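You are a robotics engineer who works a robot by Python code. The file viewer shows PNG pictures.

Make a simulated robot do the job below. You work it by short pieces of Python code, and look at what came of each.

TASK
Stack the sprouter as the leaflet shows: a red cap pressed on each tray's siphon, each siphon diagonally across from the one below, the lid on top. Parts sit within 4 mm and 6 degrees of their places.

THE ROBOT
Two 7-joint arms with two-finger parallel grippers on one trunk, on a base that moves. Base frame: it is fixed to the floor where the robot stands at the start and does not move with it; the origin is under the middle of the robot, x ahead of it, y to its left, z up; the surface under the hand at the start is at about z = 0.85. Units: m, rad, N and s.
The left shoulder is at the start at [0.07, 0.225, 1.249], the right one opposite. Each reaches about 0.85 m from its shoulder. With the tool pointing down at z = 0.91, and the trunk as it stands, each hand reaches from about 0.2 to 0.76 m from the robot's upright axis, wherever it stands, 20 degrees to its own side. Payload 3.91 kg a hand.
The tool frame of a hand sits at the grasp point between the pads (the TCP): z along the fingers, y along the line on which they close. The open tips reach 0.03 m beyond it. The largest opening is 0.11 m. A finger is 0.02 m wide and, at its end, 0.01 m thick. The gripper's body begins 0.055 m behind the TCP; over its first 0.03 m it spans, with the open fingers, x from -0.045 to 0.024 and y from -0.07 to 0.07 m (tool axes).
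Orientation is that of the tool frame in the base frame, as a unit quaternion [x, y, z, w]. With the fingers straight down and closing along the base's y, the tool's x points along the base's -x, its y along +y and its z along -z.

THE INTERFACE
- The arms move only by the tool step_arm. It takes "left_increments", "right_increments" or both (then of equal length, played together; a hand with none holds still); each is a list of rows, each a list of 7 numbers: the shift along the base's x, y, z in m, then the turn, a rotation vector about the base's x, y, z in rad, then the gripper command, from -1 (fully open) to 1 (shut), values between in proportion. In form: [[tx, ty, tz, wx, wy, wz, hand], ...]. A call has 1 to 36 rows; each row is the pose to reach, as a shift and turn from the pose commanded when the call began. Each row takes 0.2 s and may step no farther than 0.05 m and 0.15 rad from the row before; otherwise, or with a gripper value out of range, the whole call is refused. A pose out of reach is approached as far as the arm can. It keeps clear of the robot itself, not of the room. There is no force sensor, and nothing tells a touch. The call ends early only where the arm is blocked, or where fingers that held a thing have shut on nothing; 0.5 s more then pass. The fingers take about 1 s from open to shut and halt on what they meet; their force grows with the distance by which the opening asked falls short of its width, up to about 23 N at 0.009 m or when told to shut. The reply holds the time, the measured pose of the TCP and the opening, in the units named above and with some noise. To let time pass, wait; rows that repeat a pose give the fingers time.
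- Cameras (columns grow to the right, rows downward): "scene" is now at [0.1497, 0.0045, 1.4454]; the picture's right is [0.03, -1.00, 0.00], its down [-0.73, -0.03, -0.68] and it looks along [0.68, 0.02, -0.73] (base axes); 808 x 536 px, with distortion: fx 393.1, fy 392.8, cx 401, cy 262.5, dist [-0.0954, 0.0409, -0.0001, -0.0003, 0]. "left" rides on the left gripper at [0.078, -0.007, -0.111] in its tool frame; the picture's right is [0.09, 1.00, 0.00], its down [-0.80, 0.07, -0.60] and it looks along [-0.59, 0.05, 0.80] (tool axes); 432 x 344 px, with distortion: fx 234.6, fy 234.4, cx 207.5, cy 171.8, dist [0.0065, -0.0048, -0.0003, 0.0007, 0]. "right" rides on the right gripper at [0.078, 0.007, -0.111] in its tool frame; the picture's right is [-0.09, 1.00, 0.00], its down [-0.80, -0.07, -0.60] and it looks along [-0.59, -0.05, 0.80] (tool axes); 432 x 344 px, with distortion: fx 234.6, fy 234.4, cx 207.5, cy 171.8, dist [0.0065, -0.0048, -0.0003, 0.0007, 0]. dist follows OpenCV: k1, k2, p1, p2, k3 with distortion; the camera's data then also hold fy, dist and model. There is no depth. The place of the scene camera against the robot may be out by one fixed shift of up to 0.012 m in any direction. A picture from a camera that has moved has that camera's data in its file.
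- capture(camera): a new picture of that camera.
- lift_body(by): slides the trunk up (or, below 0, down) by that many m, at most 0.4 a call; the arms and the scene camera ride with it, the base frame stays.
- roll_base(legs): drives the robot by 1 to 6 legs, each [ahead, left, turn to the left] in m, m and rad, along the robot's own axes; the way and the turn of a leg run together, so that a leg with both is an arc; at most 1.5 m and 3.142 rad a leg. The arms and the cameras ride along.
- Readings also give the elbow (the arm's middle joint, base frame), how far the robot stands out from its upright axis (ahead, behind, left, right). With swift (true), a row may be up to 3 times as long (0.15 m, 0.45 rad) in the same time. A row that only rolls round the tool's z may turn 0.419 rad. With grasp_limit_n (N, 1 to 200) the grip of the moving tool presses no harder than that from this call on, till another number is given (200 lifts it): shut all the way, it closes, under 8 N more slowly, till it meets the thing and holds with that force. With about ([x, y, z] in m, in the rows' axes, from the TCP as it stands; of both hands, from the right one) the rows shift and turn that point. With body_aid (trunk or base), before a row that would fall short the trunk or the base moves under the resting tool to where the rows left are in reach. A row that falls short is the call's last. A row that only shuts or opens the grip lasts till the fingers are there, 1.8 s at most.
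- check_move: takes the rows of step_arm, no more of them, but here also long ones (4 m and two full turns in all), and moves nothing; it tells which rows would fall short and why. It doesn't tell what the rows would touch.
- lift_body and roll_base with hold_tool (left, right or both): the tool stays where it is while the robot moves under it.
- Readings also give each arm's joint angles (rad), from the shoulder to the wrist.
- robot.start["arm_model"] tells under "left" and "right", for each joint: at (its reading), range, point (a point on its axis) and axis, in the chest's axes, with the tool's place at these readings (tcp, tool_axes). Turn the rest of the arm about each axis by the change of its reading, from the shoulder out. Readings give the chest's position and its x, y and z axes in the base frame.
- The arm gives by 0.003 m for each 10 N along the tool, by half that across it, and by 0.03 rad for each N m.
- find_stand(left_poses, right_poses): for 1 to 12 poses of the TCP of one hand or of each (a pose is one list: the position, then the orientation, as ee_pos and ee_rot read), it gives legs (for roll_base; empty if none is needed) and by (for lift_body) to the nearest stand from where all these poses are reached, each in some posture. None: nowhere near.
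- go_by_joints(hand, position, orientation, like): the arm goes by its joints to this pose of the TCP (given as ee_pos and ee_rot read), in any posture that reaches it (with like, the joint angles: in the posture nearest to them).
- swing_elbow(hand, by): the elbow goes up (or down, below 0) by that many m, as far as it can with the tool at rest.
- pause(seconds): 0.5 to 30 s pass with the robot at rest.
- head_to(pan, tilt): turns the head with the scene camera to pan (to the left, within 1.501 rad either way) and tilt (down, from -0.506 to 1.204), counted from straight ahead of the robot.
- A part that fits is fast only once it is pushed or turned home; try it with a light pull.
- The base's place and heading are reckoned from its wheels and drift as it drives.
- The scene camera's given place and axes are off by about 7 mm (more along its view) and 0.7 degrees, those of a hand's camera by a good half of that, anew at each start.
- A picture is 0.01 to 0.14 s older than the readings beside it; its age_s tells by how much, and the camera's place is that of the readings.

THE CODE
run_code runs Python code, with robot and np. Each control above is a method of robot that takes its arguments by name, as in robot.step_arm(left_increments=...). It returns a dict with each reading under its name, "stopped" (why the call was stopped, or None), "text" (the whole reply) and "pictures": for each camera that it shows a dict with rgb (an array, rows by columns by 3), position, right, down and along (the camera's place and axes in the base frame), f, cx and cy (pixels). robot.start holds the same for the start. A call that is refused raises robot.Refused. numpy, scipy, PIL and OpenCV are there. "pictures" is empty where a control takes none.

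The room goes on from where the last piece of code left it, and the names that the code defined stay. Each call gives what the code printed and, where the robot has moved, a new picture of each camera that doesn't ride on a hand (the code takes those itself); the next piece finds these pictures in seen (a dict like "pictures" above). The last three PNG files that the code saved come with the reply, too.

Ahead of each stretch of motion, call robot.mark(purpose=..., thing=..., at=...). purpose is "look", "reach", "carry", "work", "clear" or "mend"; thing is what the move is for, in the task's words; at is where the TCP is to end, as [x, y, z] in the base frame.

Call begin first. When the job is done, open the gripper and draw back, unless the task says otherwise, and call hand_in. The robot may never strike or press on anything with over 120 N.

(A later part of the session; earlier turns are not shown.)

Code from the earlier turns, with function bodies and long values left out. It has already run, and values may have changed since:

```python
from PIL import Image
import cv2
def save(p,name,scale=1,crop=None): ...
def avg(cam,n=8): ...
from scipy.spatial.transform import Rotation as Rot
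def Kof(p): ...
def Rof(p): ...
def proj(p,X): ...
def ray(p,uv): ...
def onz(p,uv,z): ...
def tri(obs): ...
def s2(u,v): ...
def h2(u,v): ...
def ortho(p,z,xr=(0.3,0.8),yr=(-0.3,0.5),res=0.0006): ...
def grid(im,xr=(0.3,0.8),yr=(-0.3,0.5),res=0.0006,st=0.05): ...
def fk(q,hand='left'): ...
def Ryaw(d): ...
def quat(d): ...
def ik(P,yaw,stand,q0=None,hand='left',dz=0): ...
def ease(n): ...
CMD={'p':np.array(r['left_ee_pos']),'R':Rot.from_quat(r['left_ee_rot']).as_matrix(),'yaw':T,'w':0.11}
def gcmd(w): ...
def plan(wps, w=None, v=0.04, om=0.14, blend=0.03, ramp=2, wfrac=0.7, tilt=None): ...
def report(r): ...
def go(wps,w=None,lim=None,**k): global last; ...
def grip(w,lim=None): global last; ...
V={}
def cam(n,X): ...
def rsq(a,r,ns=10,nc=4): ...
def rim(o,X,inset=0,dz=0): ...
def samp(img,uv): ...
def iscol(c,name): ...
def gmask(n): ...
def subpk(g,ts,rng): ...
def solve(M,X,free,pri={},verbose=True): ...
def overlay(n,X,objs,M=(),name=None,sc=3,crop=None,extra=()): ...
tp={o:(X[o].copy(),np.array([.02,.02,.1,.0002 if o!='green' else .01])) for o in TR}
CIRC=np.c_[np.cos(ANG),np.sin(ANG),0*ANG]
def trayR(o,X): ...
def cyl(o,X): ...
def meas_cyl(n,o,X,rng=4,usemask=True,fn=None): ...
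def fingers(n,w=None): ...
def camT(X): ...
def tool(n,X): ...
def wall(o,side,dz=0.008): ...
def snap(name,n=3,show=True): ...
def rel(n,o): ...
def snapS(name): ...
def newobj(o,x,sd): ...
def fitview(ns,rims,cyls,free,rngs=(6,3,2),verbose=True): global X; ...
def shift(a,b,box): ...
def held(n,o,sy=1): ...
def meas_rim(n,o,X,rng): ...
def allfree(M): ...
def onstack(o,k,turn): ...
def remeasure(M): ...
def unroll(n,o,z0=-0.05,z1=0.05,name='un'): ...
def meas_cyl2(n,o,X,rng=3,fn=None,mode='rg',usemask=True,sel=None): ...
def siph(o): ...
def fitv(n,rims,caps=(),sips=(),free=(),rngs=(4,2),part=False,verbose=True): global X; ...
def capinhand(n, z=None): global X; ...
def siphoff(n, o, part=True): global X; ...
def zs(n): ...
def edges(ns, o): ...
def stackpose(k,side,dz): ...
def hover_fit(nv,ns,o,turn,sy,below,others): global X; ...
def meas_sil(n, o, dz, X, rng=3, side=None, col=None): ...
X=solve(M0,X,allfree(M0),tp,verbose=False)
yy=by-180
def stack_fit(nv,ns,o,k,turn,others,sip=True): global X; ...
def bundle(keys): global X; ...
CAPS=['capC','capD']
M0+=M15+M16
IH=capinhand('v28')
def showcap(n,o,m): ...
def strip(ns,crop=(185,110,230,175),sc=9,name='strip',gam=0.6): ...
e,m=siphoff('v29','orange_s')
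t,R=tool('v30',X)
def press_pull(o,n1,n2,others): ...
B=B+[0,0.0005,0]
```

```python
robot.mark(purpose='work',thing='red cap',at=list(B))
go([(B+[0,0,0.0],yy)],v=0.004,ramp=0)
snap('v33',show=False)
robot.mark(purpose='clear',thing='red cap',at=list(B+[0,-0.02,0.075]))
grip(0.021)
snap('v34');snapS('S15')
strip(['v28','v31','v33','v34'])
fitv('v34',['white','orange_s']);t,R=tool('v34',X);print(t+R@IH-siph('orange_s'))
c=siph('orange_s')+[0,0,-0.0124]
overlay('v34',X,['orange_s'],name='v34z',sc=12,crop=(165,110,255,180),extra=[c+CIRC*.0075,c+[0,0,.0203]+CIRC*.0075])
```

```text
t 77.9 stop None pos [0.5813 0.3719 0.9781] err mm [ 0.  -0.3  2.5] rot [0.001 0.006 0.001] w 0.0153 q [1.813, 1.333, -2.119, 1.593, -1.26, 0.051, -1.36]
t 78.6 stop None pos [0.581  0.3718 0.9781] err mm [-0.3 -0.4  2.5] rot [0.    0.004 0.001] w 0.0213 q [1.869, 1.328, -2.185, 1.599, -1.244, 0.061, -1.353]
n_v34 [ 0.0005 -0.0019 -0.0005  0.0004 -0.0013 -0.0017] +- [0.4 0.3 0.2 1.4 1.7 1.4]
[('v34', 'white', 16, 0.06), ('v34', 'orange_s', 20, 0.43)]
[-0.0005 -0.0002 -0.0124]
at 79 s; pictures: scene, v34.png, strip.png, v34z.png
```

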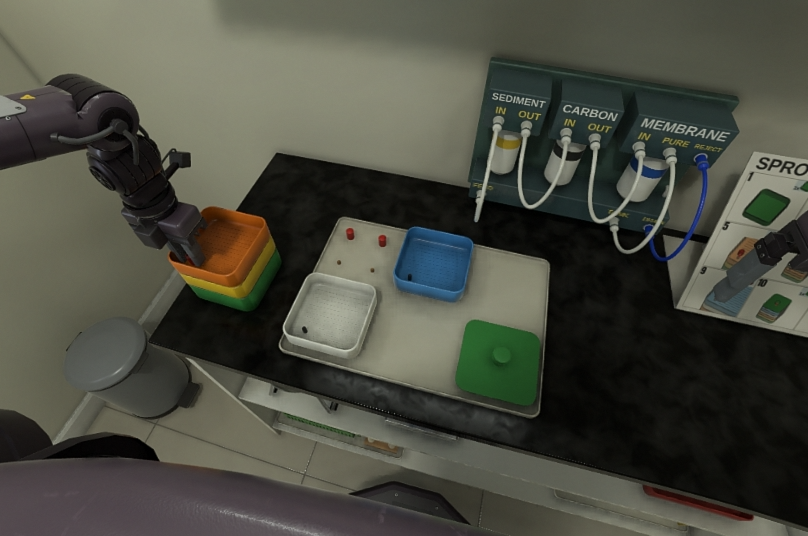

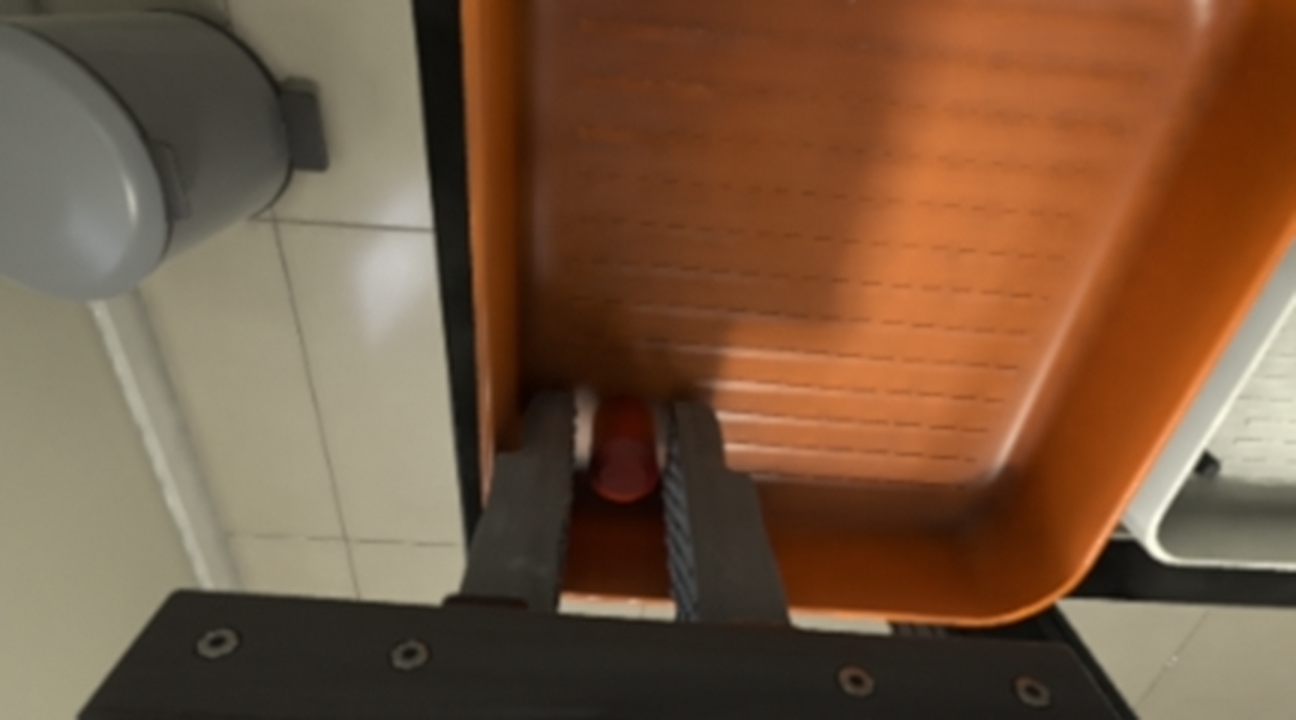

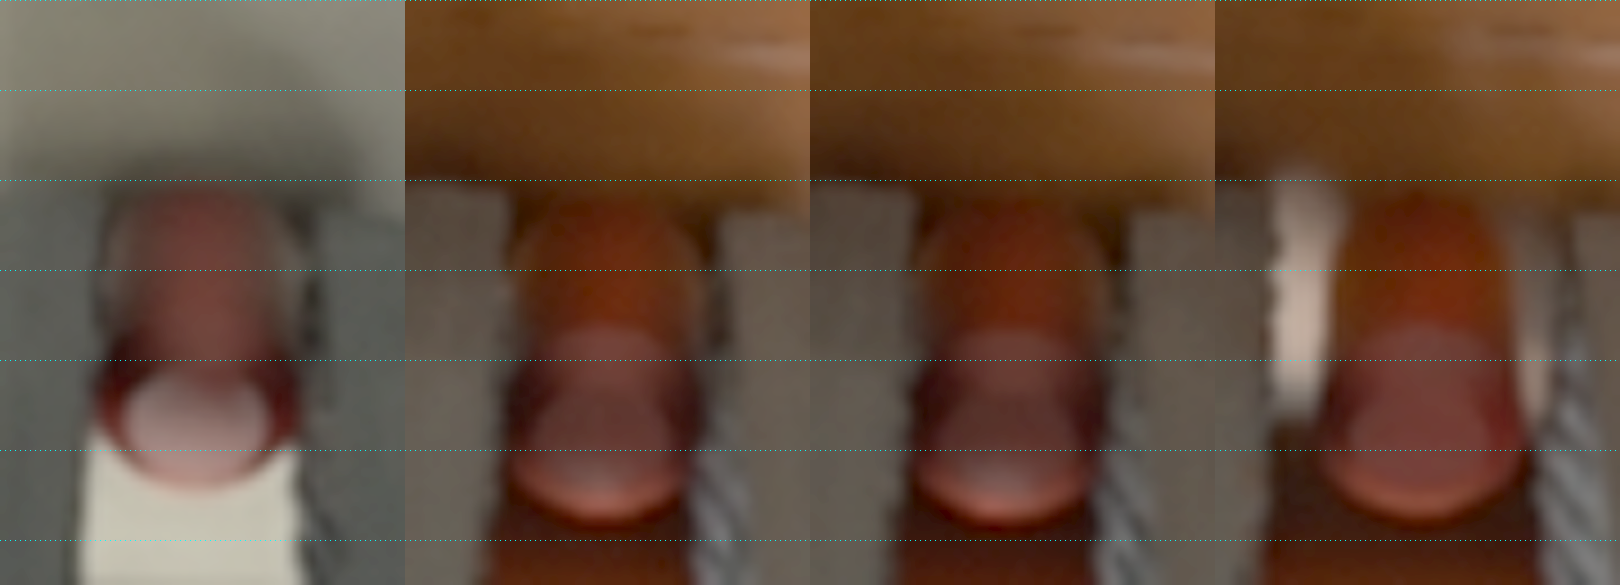

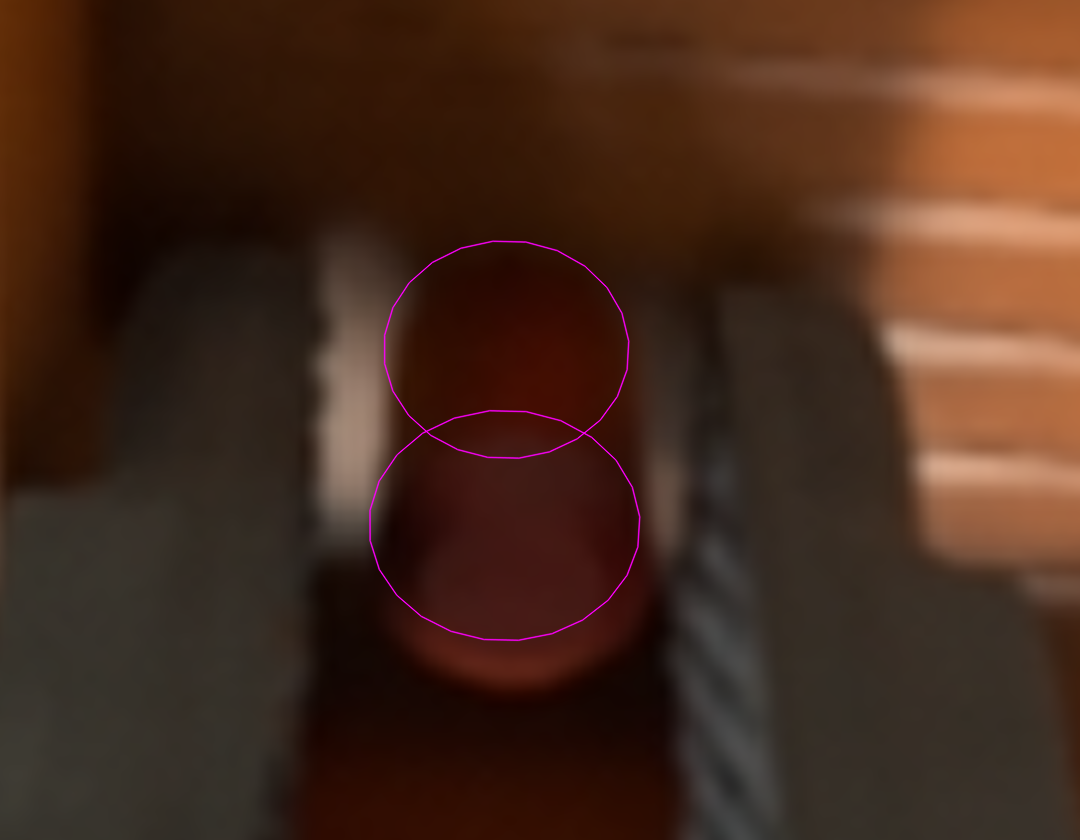

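```python
U=B+[-0.035,-0.06,0.062]
robot.mark(purpose='clear',thing='red cap',at=list(U))
go([(B+[0,0,0.055],yy),(U,yy)],v=0.03,blend=0.018)
snap('v35',6,show=False);snapS('S16')
Mm=stack_fit('v35','S16','orange_u',2,-90,['white','blue'],sip=False)
def capview(n,o,name,half=22,sc=16,extra=None):
    c=siph(o)+[0,0,-0.0124];u=proj(cam(n,X),c+[0,0,.01])[0].astype(int)
    keep=V[n]['rgb'];V[n]['rgb']=(255*(keep/255.)**0.65).astype(np.uint8)
    overlay(n,X,[],name=name,sc=sc,crop=(max(0,u[0]-half),max(0,u[1]-half),u[0]+half,u[1]+half),extra=extra or [c+CIRC*.0075,c+[0,0,.0203]+CIRC*.0075]);V[n]['rgb']=keep
capview('v35','orange_u','a',28);capview('S16','orange_u','b',16,24);overlay('v35',X,['orange_u'],Mm)
```

```text
t 80.3 stop None pos [0.5456 0.3127 1.0393] err mm [-0.7  0.5  1.7] rot [0.    0.004 0.003] w 0.0213 q [1.965, 1.396, -2.059, 1.888, -1.457, 0.031, -1.133]
orange_u [ 0.6101  0.3271 -1.7512  0.0757 -0.0166 -0.0031] +- [0.3 0.3 3.9 0.4 6.3 5.8]
n_v35 [ 0.0003 -0.0006 -0.0004  0.0005 -0.0006 -0.0011] +- [0.5 0.5 0.5 1.6 1.7 1.5]
n_S16 [ 0.0001  0.0002 -0.0003 -0.0003  0.0002  0.0013] +- [0.5 0.6 0.5 0.8 0.8 0.8]
[('S16', 'white', 56, 0.08), ('S16', 'blue', 56, 0.15), ('S16', 'capC*', 24, 0.13), ('S16', 'capD*', 24, 0.07), ('v35', 'orange_u', 26, 0.17), ('S16', 'orange_u', 40, 0.11), ('v35', 'white', 37, 0.09)]
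at 80 s; pictures: scene, a.png, b.png, v35.png
```

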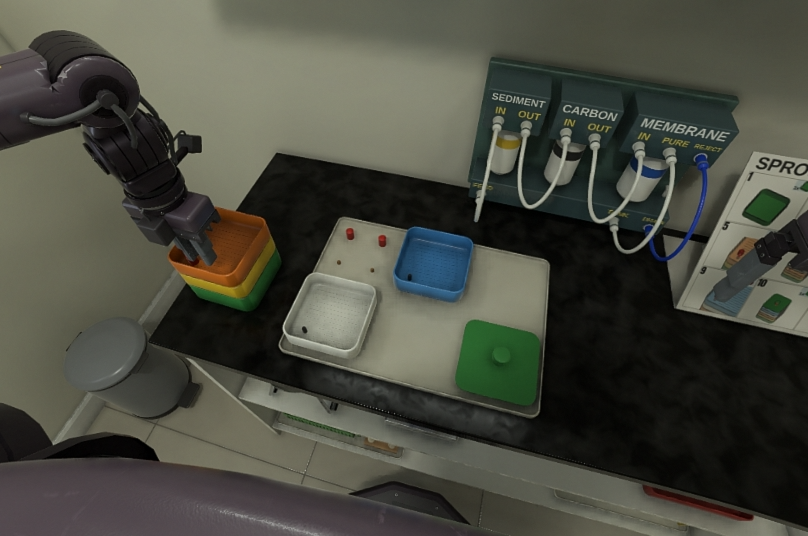

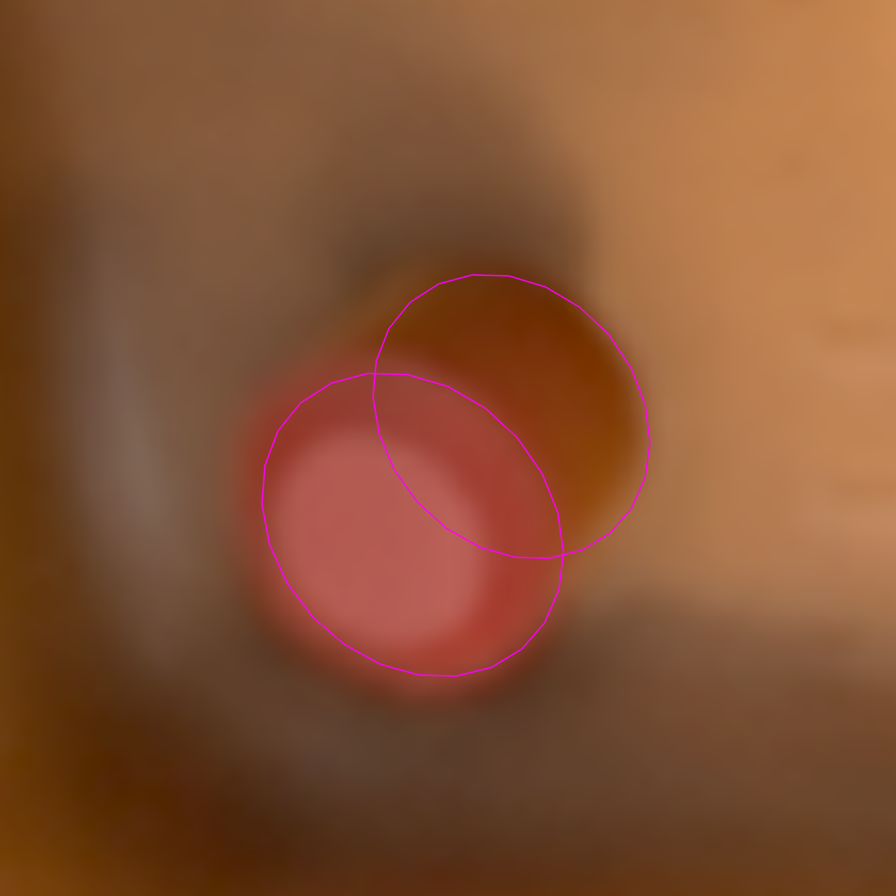

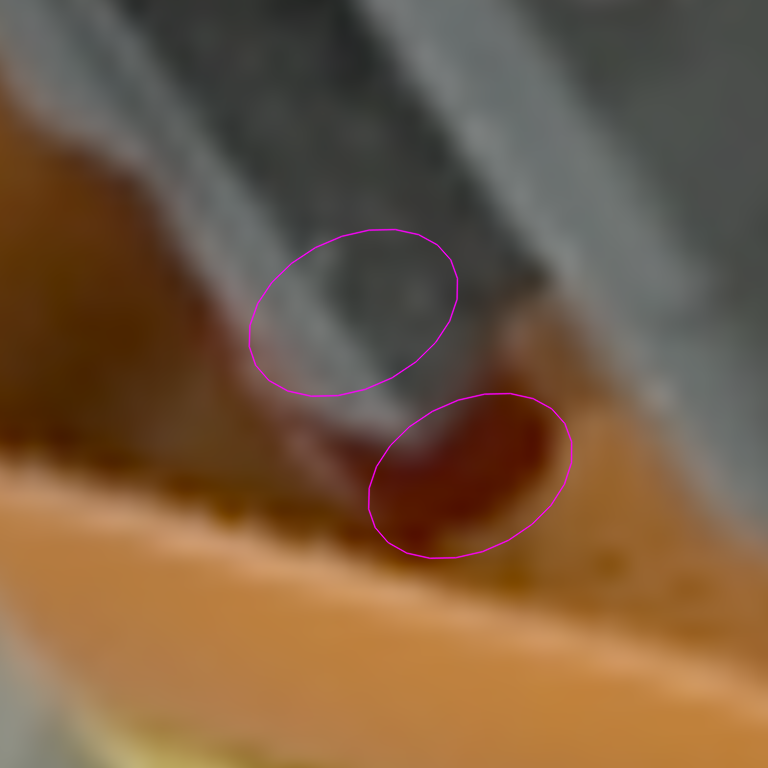

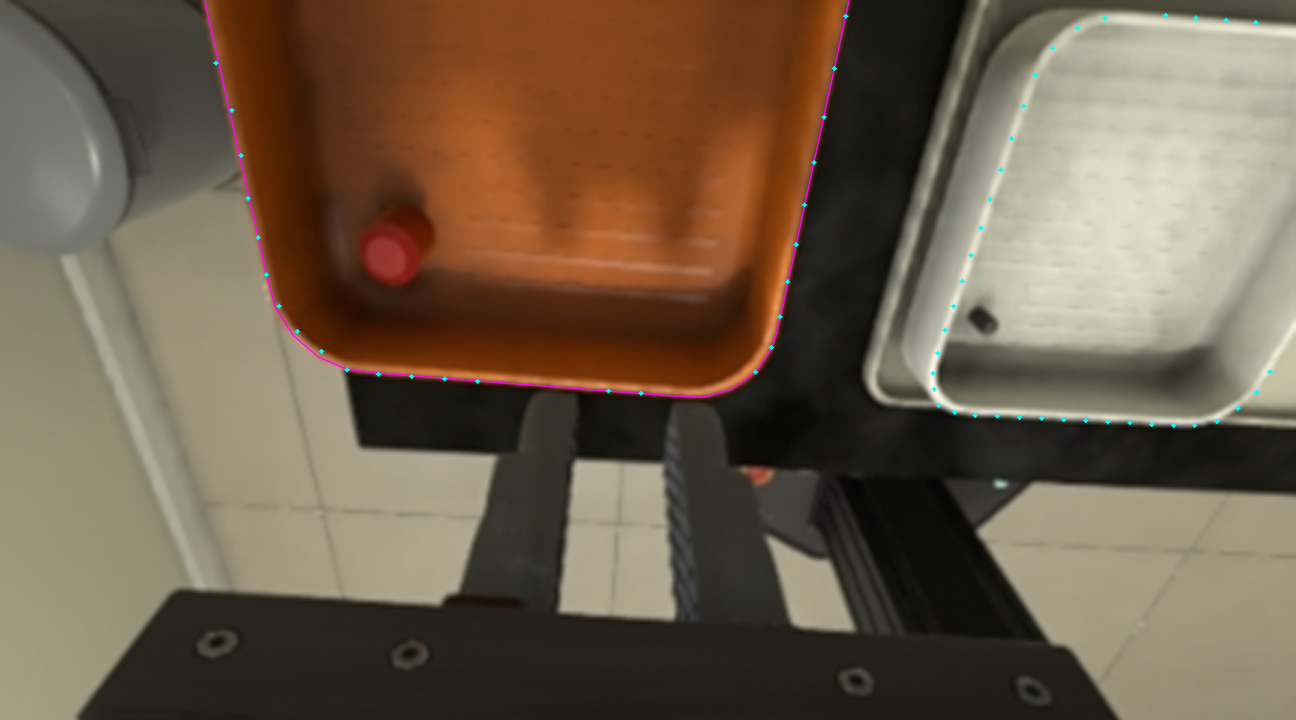

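```python
def capshape(x,r=0.0079,h=0.0215,f=0.0025):
    P=np.concatenate([CIRC*r]+[CIRC*(r-f+f*np.cos(a))+[0,0,h-f+f*np.sin(a)] for a in np.linspace(0,np.pi/2,5)])
    return P@Rot.from_rotvec([x[3],x[4],0]).as_matrix().T+x[:3]
def capfit(views,c,show=None):
    global X
    newobj('cf',np.r_[c,0,0],[.003,.003,.003,.2,.2]);fn=lambda X:capshape(X['cf'])
    for rng in(3,2,1.5):
        Mm=[m for m in [meas_cyl2(n,'cf',X,rng if V[n]['cam']!='S' else 1.5,fn=fn,mode=md,usemask=False) for n,md in views] if m]
        X=solve(Mm,X,['cf'],tp,verbose=rng==1.5)
    x=X.pop('cf');print('offset mm',((x[:3]-c)*1000).round(1),'lean deg',np.degrees(x[3:]).round(1))
    if show:
        ims=[]
        for n,md in views:
            u=proj(cam(n,X),c+[0,0,.01])[0].astype(int);hf,sc=(26,10) if V[n]['cam']!='S' else (13,20)
            keep=V[n]['rgb'];V[n]['rgb']=(255*(keep/255.)**0.7).astype(np.uint8);P=capshape(x)
            overlay(n,X,[],Mm,name='tmp',sc=sc,crop=(u[0]-hf,u[1]-hf,u[0]+hf,u[1]+hf),extra=[P[:24],P[24:48],P[-24:]]);V[n]['rgb']=keep
            ims.append(np.array(Image.open('tmp.png')))
        import os;os.remove('tmp.png');Image.fromarray(np.hstack(ims)).save(show+'.png')
M0+=Mm+fitv('v34',['white','orange_u'])
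bundle(['orange_u','orange_s','green'])
capfit([('v14','any'),('v15','any'),('v27','any'),('v2','any'),('S13','any')],np.r_[X['capB'],X['capS'][1]])
capfit([('v20','any'),('S10','any')],siph('yellow_u')+[0,0,-0.0124],'c1')
capfit([('v34','any'),('v35','any')],siph('orange_u')+[0,0,-0.0124],'c2')
```

```text
n_v34 [ 0.0001 -0.0017 -0.0004  0.0007 -0.0014 -0.0002] +- [0.5 0.2 0.2 1.4 1.7 1.4]
[('v34', 'white', 16, 0.07), ('v34', 'orange_u', 21, 0.23)]
orange_u [ 0.6102  0.3274 -1.754   0.0754 -0.0218  0.0046]
orange_s [ 0.6118  0.3268 -1.7654  0.0763 -0.0057  0.0035]
green [ 0.6126  0.3282 -0.1851  0.0008]
cf [ 0.6515  0.0692  0.858  -0.0017 -0.0053] +- [ 0.2  0.2  0.2 11.8 13.5]
[('v14', 'cf*', 24, 0.12), ('v15', 'cf*', 24, 0.14), ('v27', 'cf*', 23, 0.18), ('v2', 'cf*', 24, 0.13), ('S13', 'cf*', 24, 0.09)]
offset mm [ 0.3 -0.1 -0.4] lean deg [-0.1 -0.3]
cf [ 0.6424  0.2822  0.9064  0.002  -0.03  ] +- [ 0.5  0.3  0.9 24.4 30.7]
[('v20', 'cf*', 24, 0.13), ('S10', 'cf*', 24, 0.2)]
offset mm [-0.4  0.9  1.8] lean deg [ 0.1 -1.7]
cf [ 0.5813  0.3706  0.9448 -0.009  -0.041 ] +- [ 0.3  0.2  0.5 17.3 20.4]
[('v34', 'cf*', 21, 0.27), ('v35', 'cf*', 22, 0.14)]
offset mm [ 1.5 -0.6  4.6] lean deg [-0.5 -2.3]
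at 80 s; pictures: c1.png, c2.png
```

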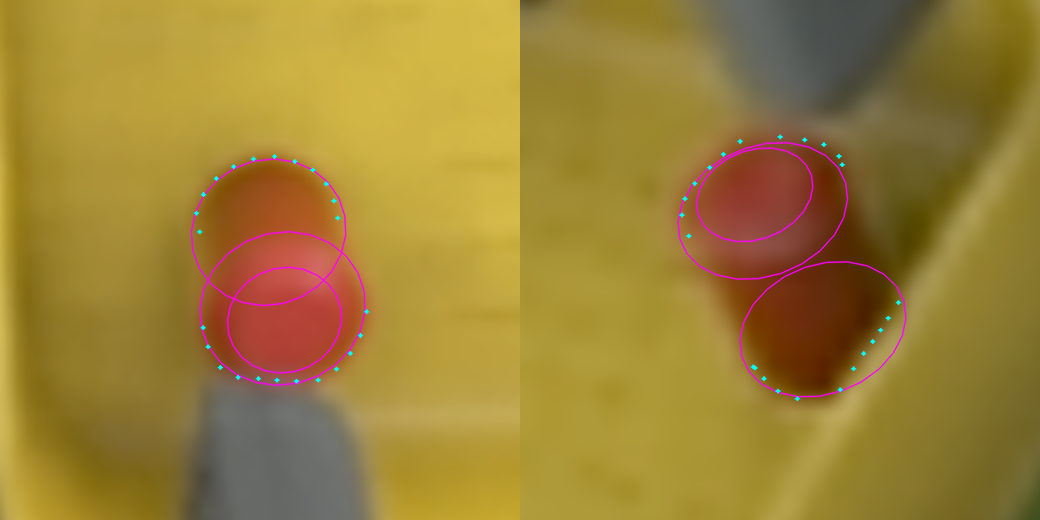

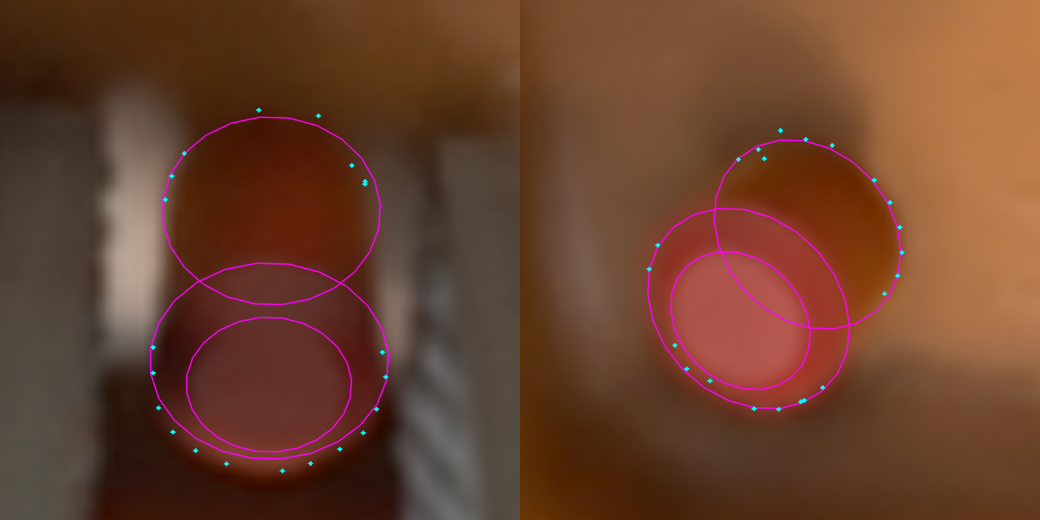

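```python
strip(['v18','v31'],(185,100,300,210),7,'a',0.7)
strip(['v19','v34'],(185,100,300,210),7,'b',0.7)
```

```text
at 80 s; pictures: a.png, b.png
```

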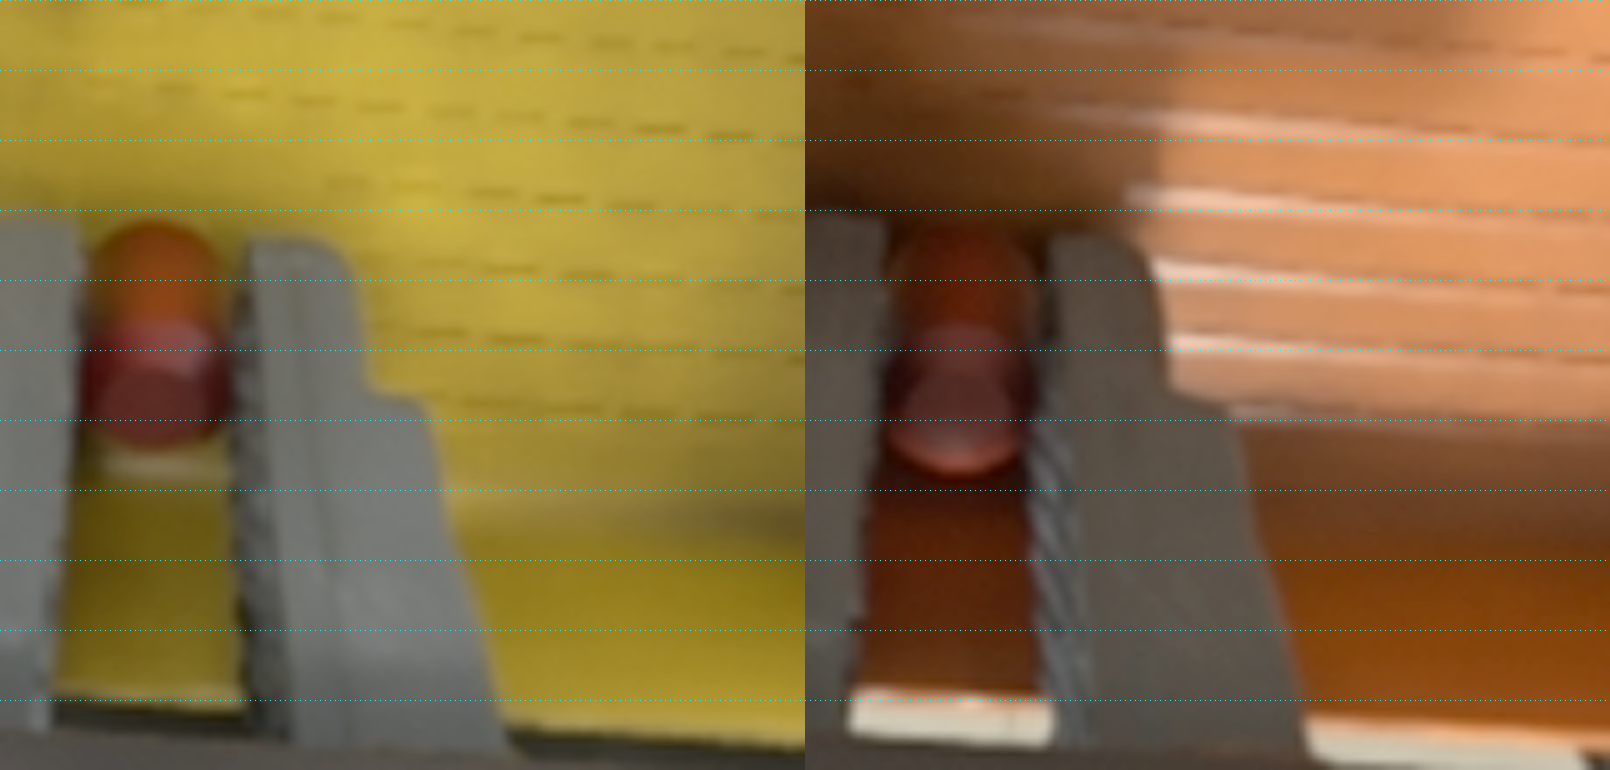

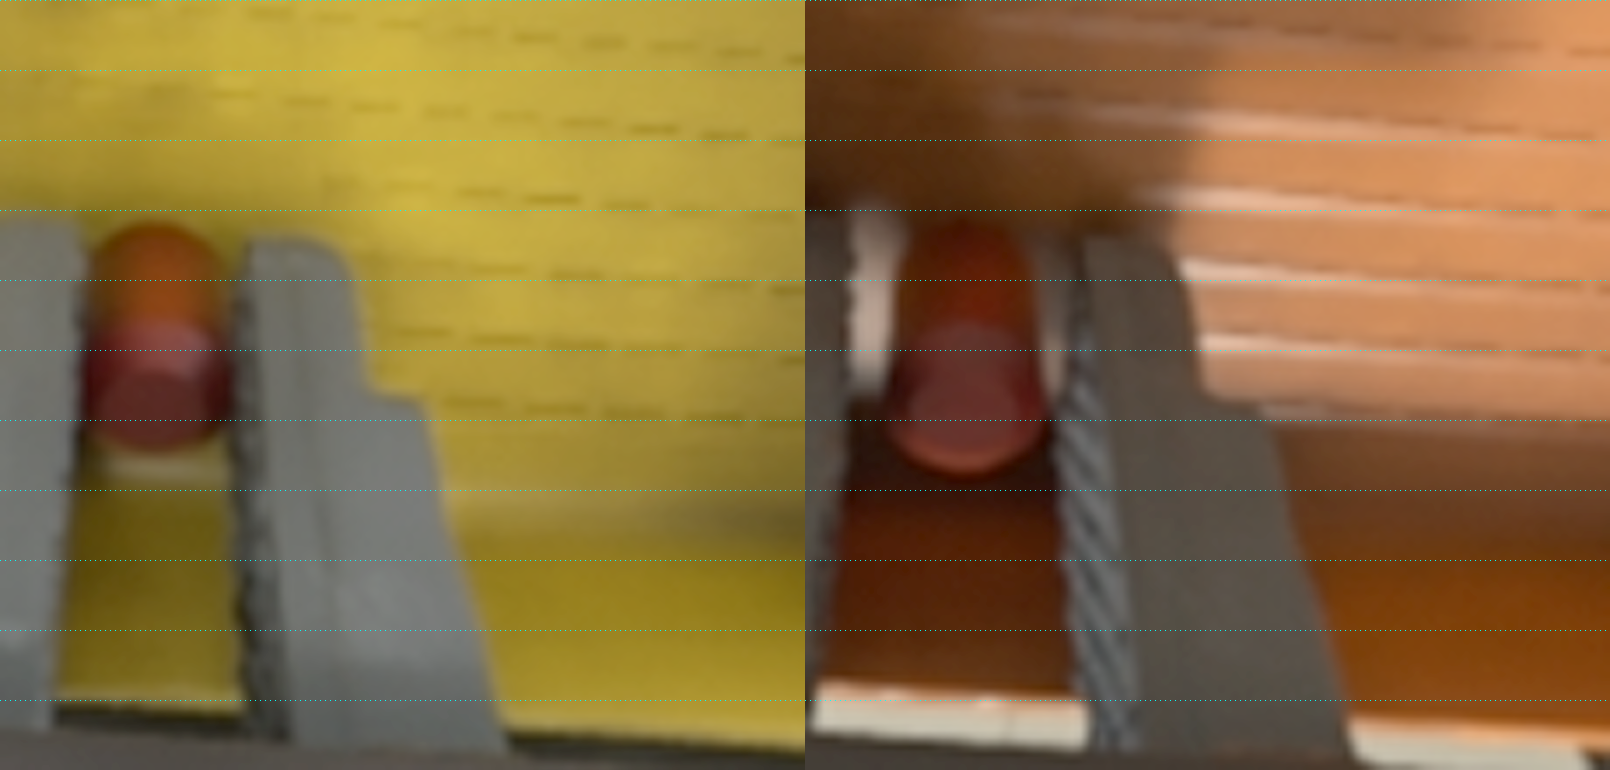

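```python
off=np.array([-0.002,0.002,0.004])
G=wall('white',(0,-1),0.003)-off;gy=np.degrees(X['white'][2])-180;print(G,gy)
robot.mark(purpose='reach',thing='white tray',at=list(G))
go([([0.53,0.17,1.03],gy),(G+[0,0,0.085],gy),(G+[0,0,0.045],gy)],w=0.03,v=0.04,blend=0.04)
snap('v36',show=False)
Mb=fitv('v36',['white','blue'],[],['white'],rngs=(6,3,2))
t,R=tool('v36',X);print(t-CMD['p'],rel('v36','white'))
overlay('v36',X,['white'],Mb)
snapS('S17');Ma=fitv('S17',['orange_u','blue'],CAPS)
capfit([('v34','any'),('v35','any'),('S17','any')],siph('orange_u')+[0,0,-0.0124],'c2');unroll('S17','green',z1=0.09)
```

```text
[0.5279 0.057  0.8981] -189.37048999497043
t 83.4 stop None pos [0.5285 0.0574 0.9453] err mm [0.6 0.4 2.2] rot [-0.006  0.004 -0.003] w 0.0301 q [1.658, 0.661, -2.051, 1.892, -1.14, -0.063, -0.393]
n_v36 [-0.0006 -0.0002  0.0008  0.0011  0.0001 -0.0006] +- [0.4 0.4 0.3 1.8 1.6 1.6]
[('v36', 'white', 44, 0.11), ('v36', 'white*', 24, 0.21)]
[-0.0012  0.0011  0.004 ] (array([-0.001 , -0.0662,  0.0476]), array([[ 1.    , -0.0034, -0.0033],
       [-0.0034, -1.    ,  0.0053],
       [-0.0033, -0.0053, -1.    ]]))
n_S17 [ 0.0001  0.0002 -0.0002 -0.0006  0.0006  0.0012] +- [0.5 0.6 0.5 0.7 0.8 0.7]
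[('S17', 'orange_u', 56, 0.08), ('S17', 'blue', 50, 0.16)]
cf [ 0.5807  0.371   0.9437  0.0167 -0.0434] +- [ 0.3  0.2  0.4 17.  21.6]
[('v34', 'cf*', 21, 0.37), ('v35', 'cf*', 22, 0.41), ('S17', 'cf*', 18, 0.3)]
offset mm [ 1.  -0.2  3.5] lean deg [ 1.  -2.5]
at 83 s; pictures: scene, v36.png, c2.png, un.png
```

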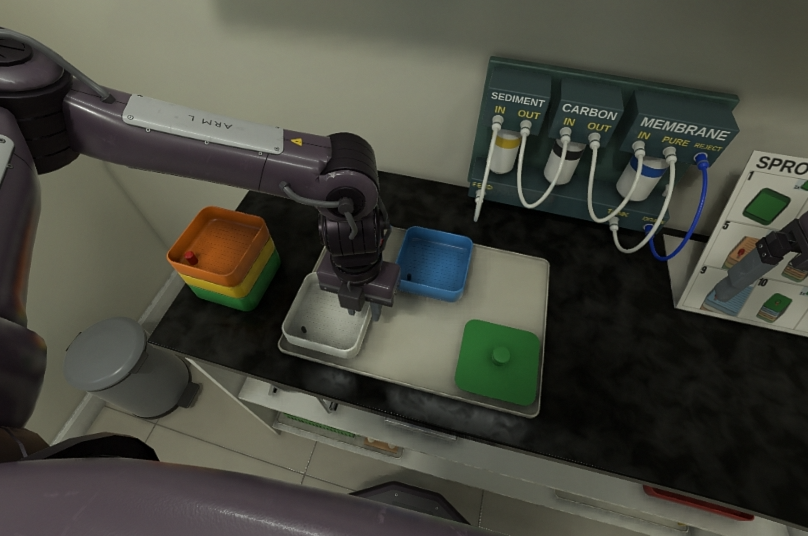

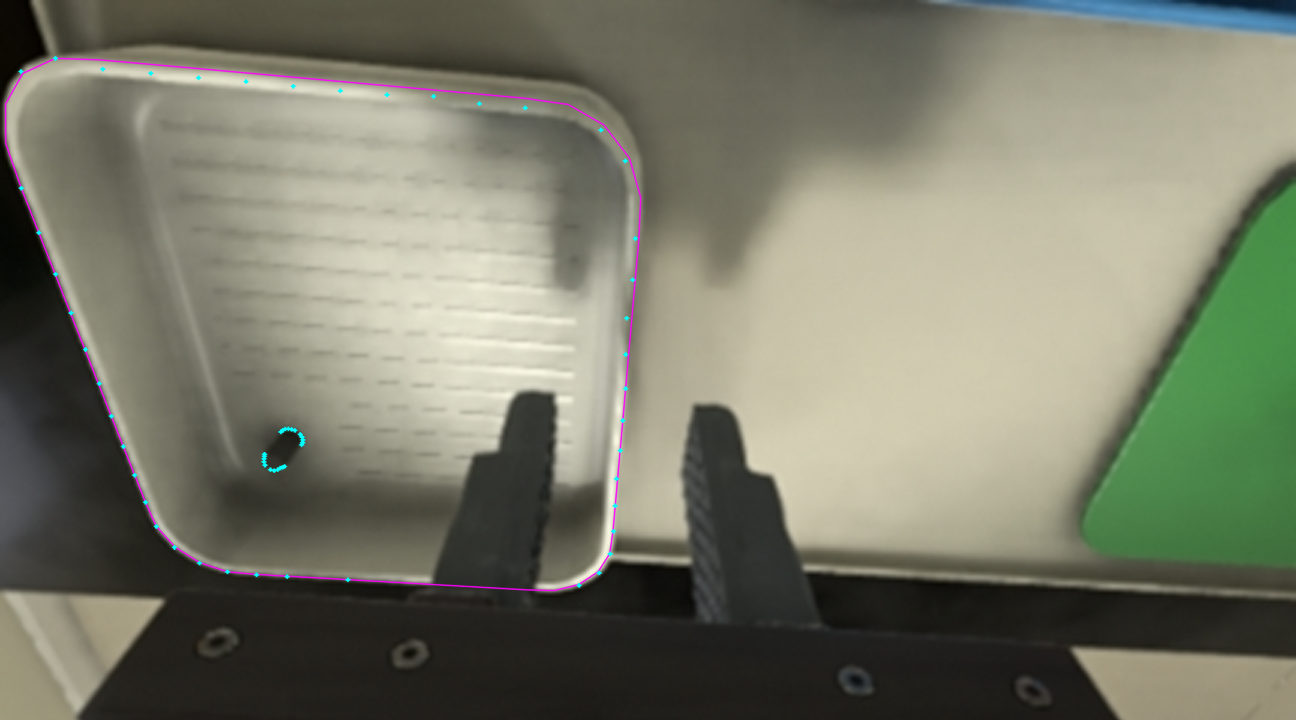

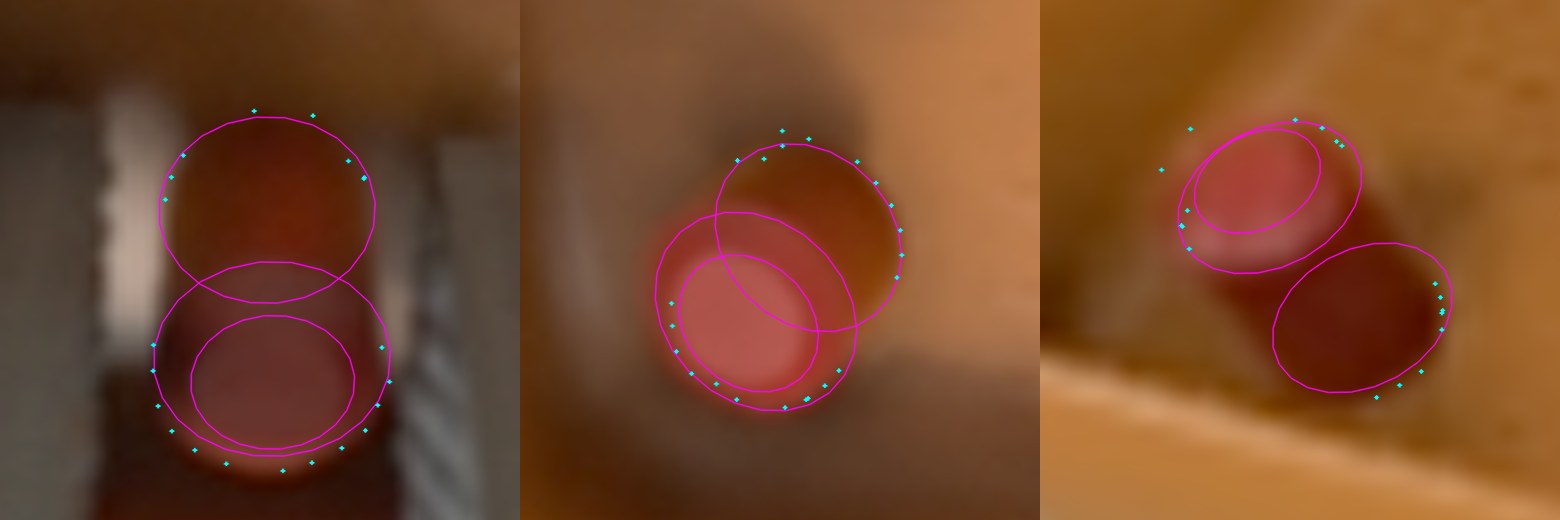

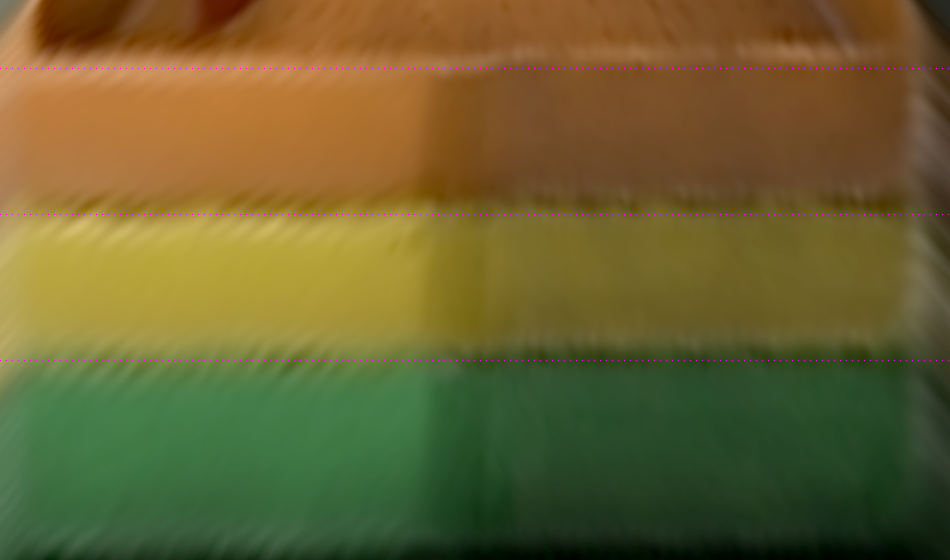

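```python
M0+=Mb+Ma
G=CMD['p']+wall('white',(0,-1),0.003)-t
robot.mark(purpose='reach',thing='white tray',at=list(G))
go([(G,gy)],w=0.022,v=0.02,ramp=1)
grip(0,lim=200)
snap('v37')
Mb=fitv('v37',['white','blue'],[],['white'],rngs=(5,2));print(rel('v37','white'))
robot.mark(purpose='carry',thing='white tray',at=[0.624,0.39,1.012])
go([(G+[0,0,0.06],gy)],v=0.014,ramp=4)
snap('v38')
edges(['v37','v38'],'white')
```

```text
t 84.7 stop None pos [0.527  0.0559 0.8995] err mm [-0.1 -2.   1.4] rot [-0.003  0.006 -0.003] w 0.022 q [1.559, 0.625, -2.086, 1.806, -1.059, -0.122, -0.442]
t 85.4 stop None pos [0.5267 0.0578 0.8982] err mm [-0.4 -0.1  0.1] rot [-0.    -0.002 -0.003] w 0.0027 q [1.56, 0.625, -2.086, 1.815, -1.059, -0.133, -0.435]
n_v37 [-0.0004  0.0001  0.001   0.0005  0.0014  0.0019] +- [0.4 0.3 0.5 1.9 1.9 1.7]
[('v37', 'white', 11, 0.22), ('v37', 'white*', 21, 0.22)]
(array([ 0.0012, -0.0653,  0.0025]), array([[ 1.    , -0.0016, -0.0001],
       [-0.0016, -1.    ,  0.0002],
       [-0.0001, -0.0002, -1.    ]]))
t 87.5 stop None pos [0.5256 0.058  0.9575] err mm [-1.5  0.1 -0.6] rot [-0.002  0.    -0.005] w 0.0027 q [1.688, 0.674, -2.039, 1.923, -1.164, -0.051, -0.374]
v37 white [-0.3 -0.3 -0.2 -0.2 -0.1 -0.2 -0.2  0.3  0.2 -3.6 -0.  -0.3]
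v38 white [-0.3 -0.3 -0.2 -0.1 -0.1 -0.1 -0.  -2.3 -2.  -3.3 -0.4]
at 88 s; pictures: scene, v37.png, v38.png
```

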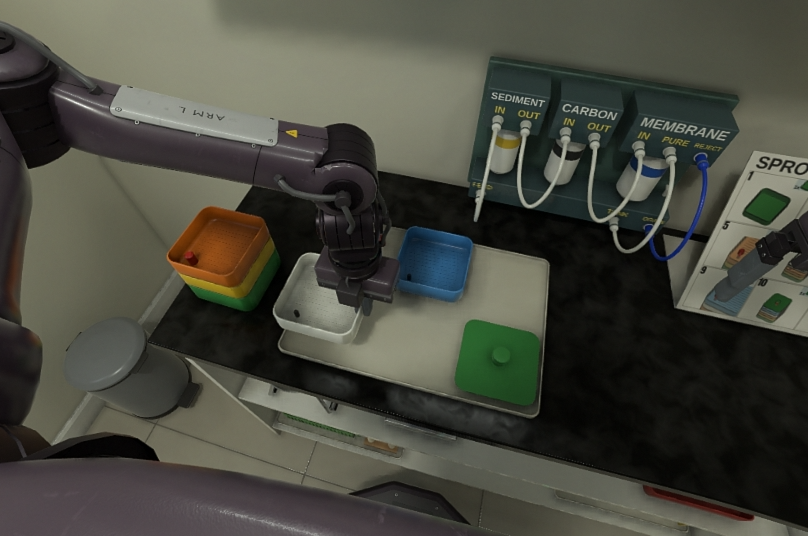

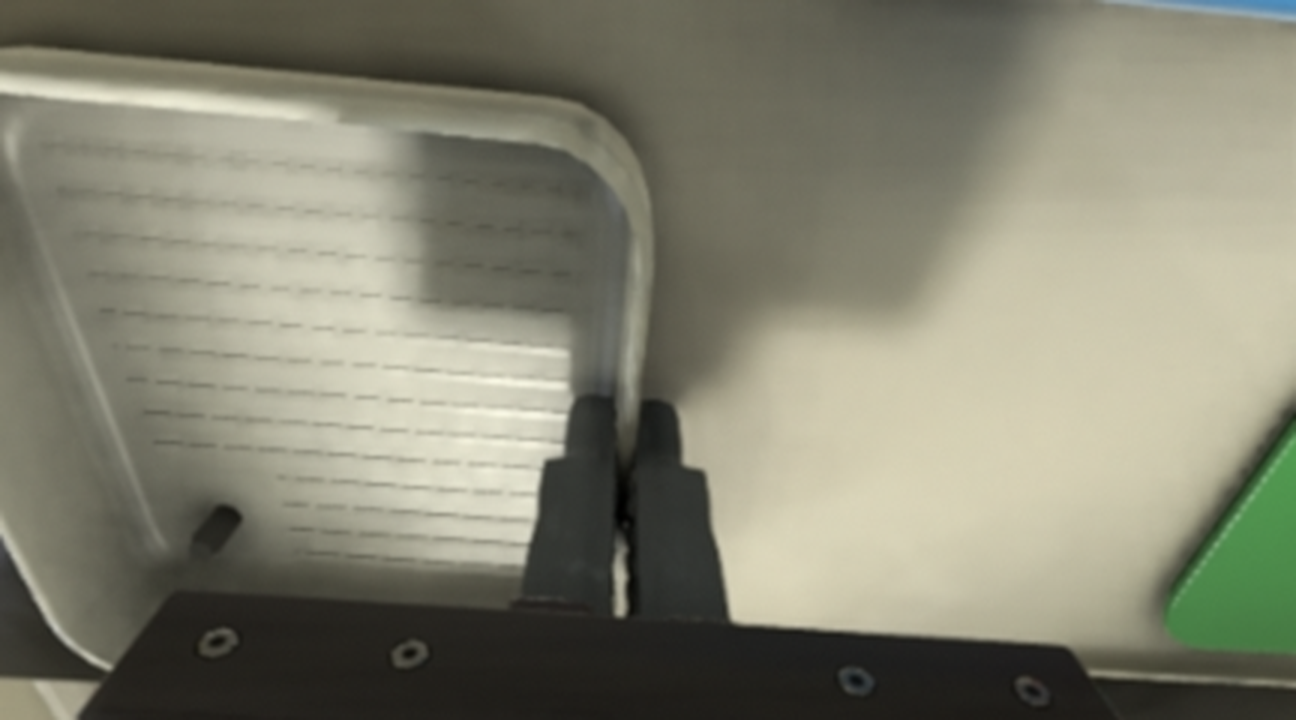

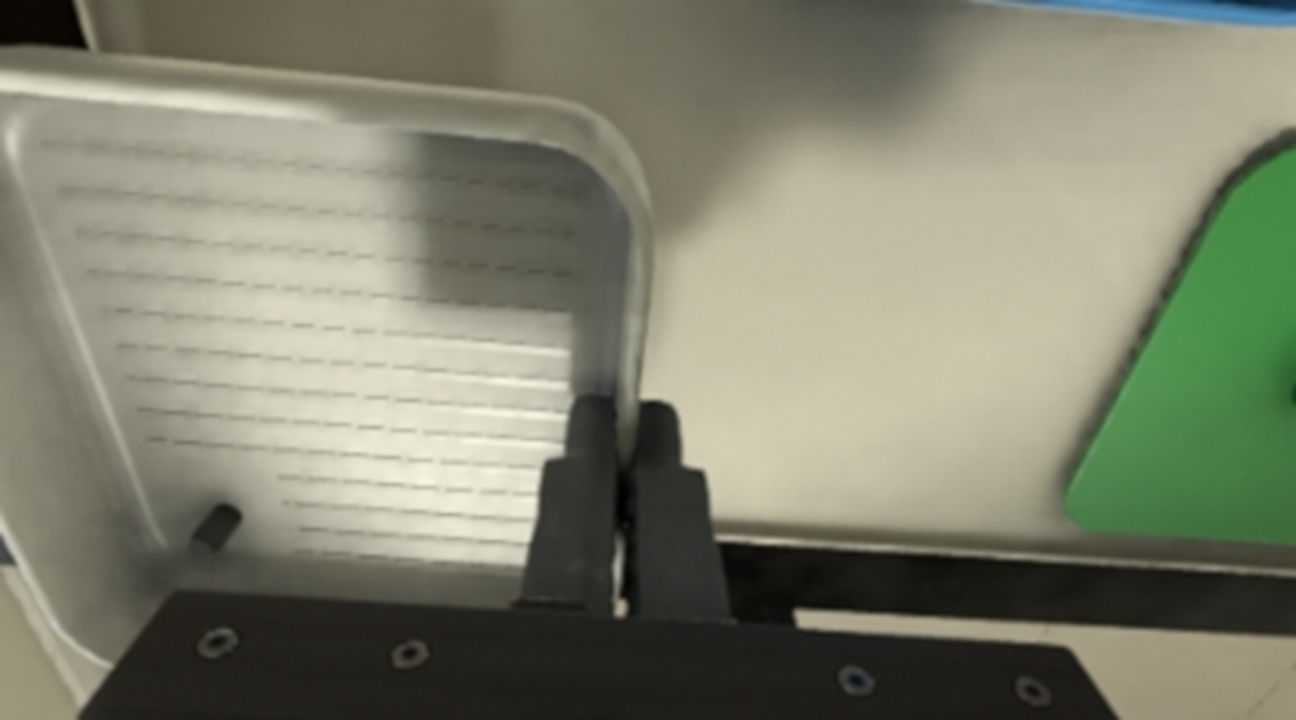

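```python
PITCH=0.0378
def base_shift(n):
    global X
    newobj('green_n',X['green'],[.01,.01,.05,.00001])
    for rng in(3,2):
        m=meas_sil(n,'green_n',-0.043,X,rng);X=solve([m],X,['green_n'],tp,verbose=False)
    return X.pop('green_n')-X['green']
for n in['S3','S8','S10','S13','S16','S17']: print(n,base_shift(n))
by=np.degrees(X['orange_u'][2])+90
Rs=Rot.from_euler('z',by,degrees=True).as_matrix()
Pp=np.r_[X['orange_u'][:2],X['zr'][0]+X['green'][3]+3*PITCH+0.02]+Rs@[0.001,0.065,0]+[0.0015,0,0];print(Pp,by)
robot.mark(purpose='carry',thing='white tray',at=list(Pp-[0,0,0.022]))
go([([0.595,0.105,1.045],gy+80),([0.632,0.31,1.048],gy+155),(Pp+[0,-0.005,0.008],by-1),(Pp,by)],v=0.032,om=0.135,ramp=3,blend=0.06)
snap('v39',show=False);snapS('S18')
Mm=hover_fit('v39','S18','white_h',180,-1,'orange_u',['blue'])
```

```text
S3 [ 0.0001  0.0006 -0.0015 -0.    ]
S8 [-0.0002  0.0003  0.003  -0.    ]
S10 [-0.     -0.0003 -0.0048 -0.    ]
S13 [-0.0004 -0.0004 -0.0035 -0.    ]
S16 [-0.0014  0.0002  0.007  -0.    ]
S17 [-0.0016 -0.0006  0.0005 -0.    ]
[0.6245 0.3912 1.0331] -10.49639041550354
t 94.0 stop None pos [0.6246 0.3909 1.0347] err mm [ 0.1 -0.3  1.6] rot [-0.    -0.002 -0.003] w 0.0027 q [1.913, 1.237, -2.093, 1.403, -1.391, 0.14, 1.682]
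white_h [ 0.6103  0.3273  2.9504  0.1341  0.0002 -0.0038] +- [0.8 0.8 7.1 1.1 5.9 5.6]
n_v39 [ 0.0003 -0.0007 -0.     -0.0004 -0.0001 -0.    ] +- [0.7 0.7 1.  2.  2.  2. ]
n_S18 [-0.0002  0.0003  0.0002  0.0004  0.0004  0.0005] +- [0.6 0.6 0.6 0.9 0.8 1. ]
[('S18', 'blue', 56, 0.15), ('S18', 'capC*', 24, 0.07), ('S18', 'capD*', 24, 0.1), ('S18', 'white_h', 40, 0.06), ('v39', 'white_h', 14, 0.05), ('v39', 'held', 2, 0.44)]
below [ 0.6102  0.3274 -1.754   0.0754 -0.0218  0.0046] green [ 0.6126  0.3282 -0.1851  0.0008]
[ 0.0015 -0.0652  0.0026] [-0.0008 -0.      0.0025]
at 94 s; pictures: scene, v39.png, S18.png
```

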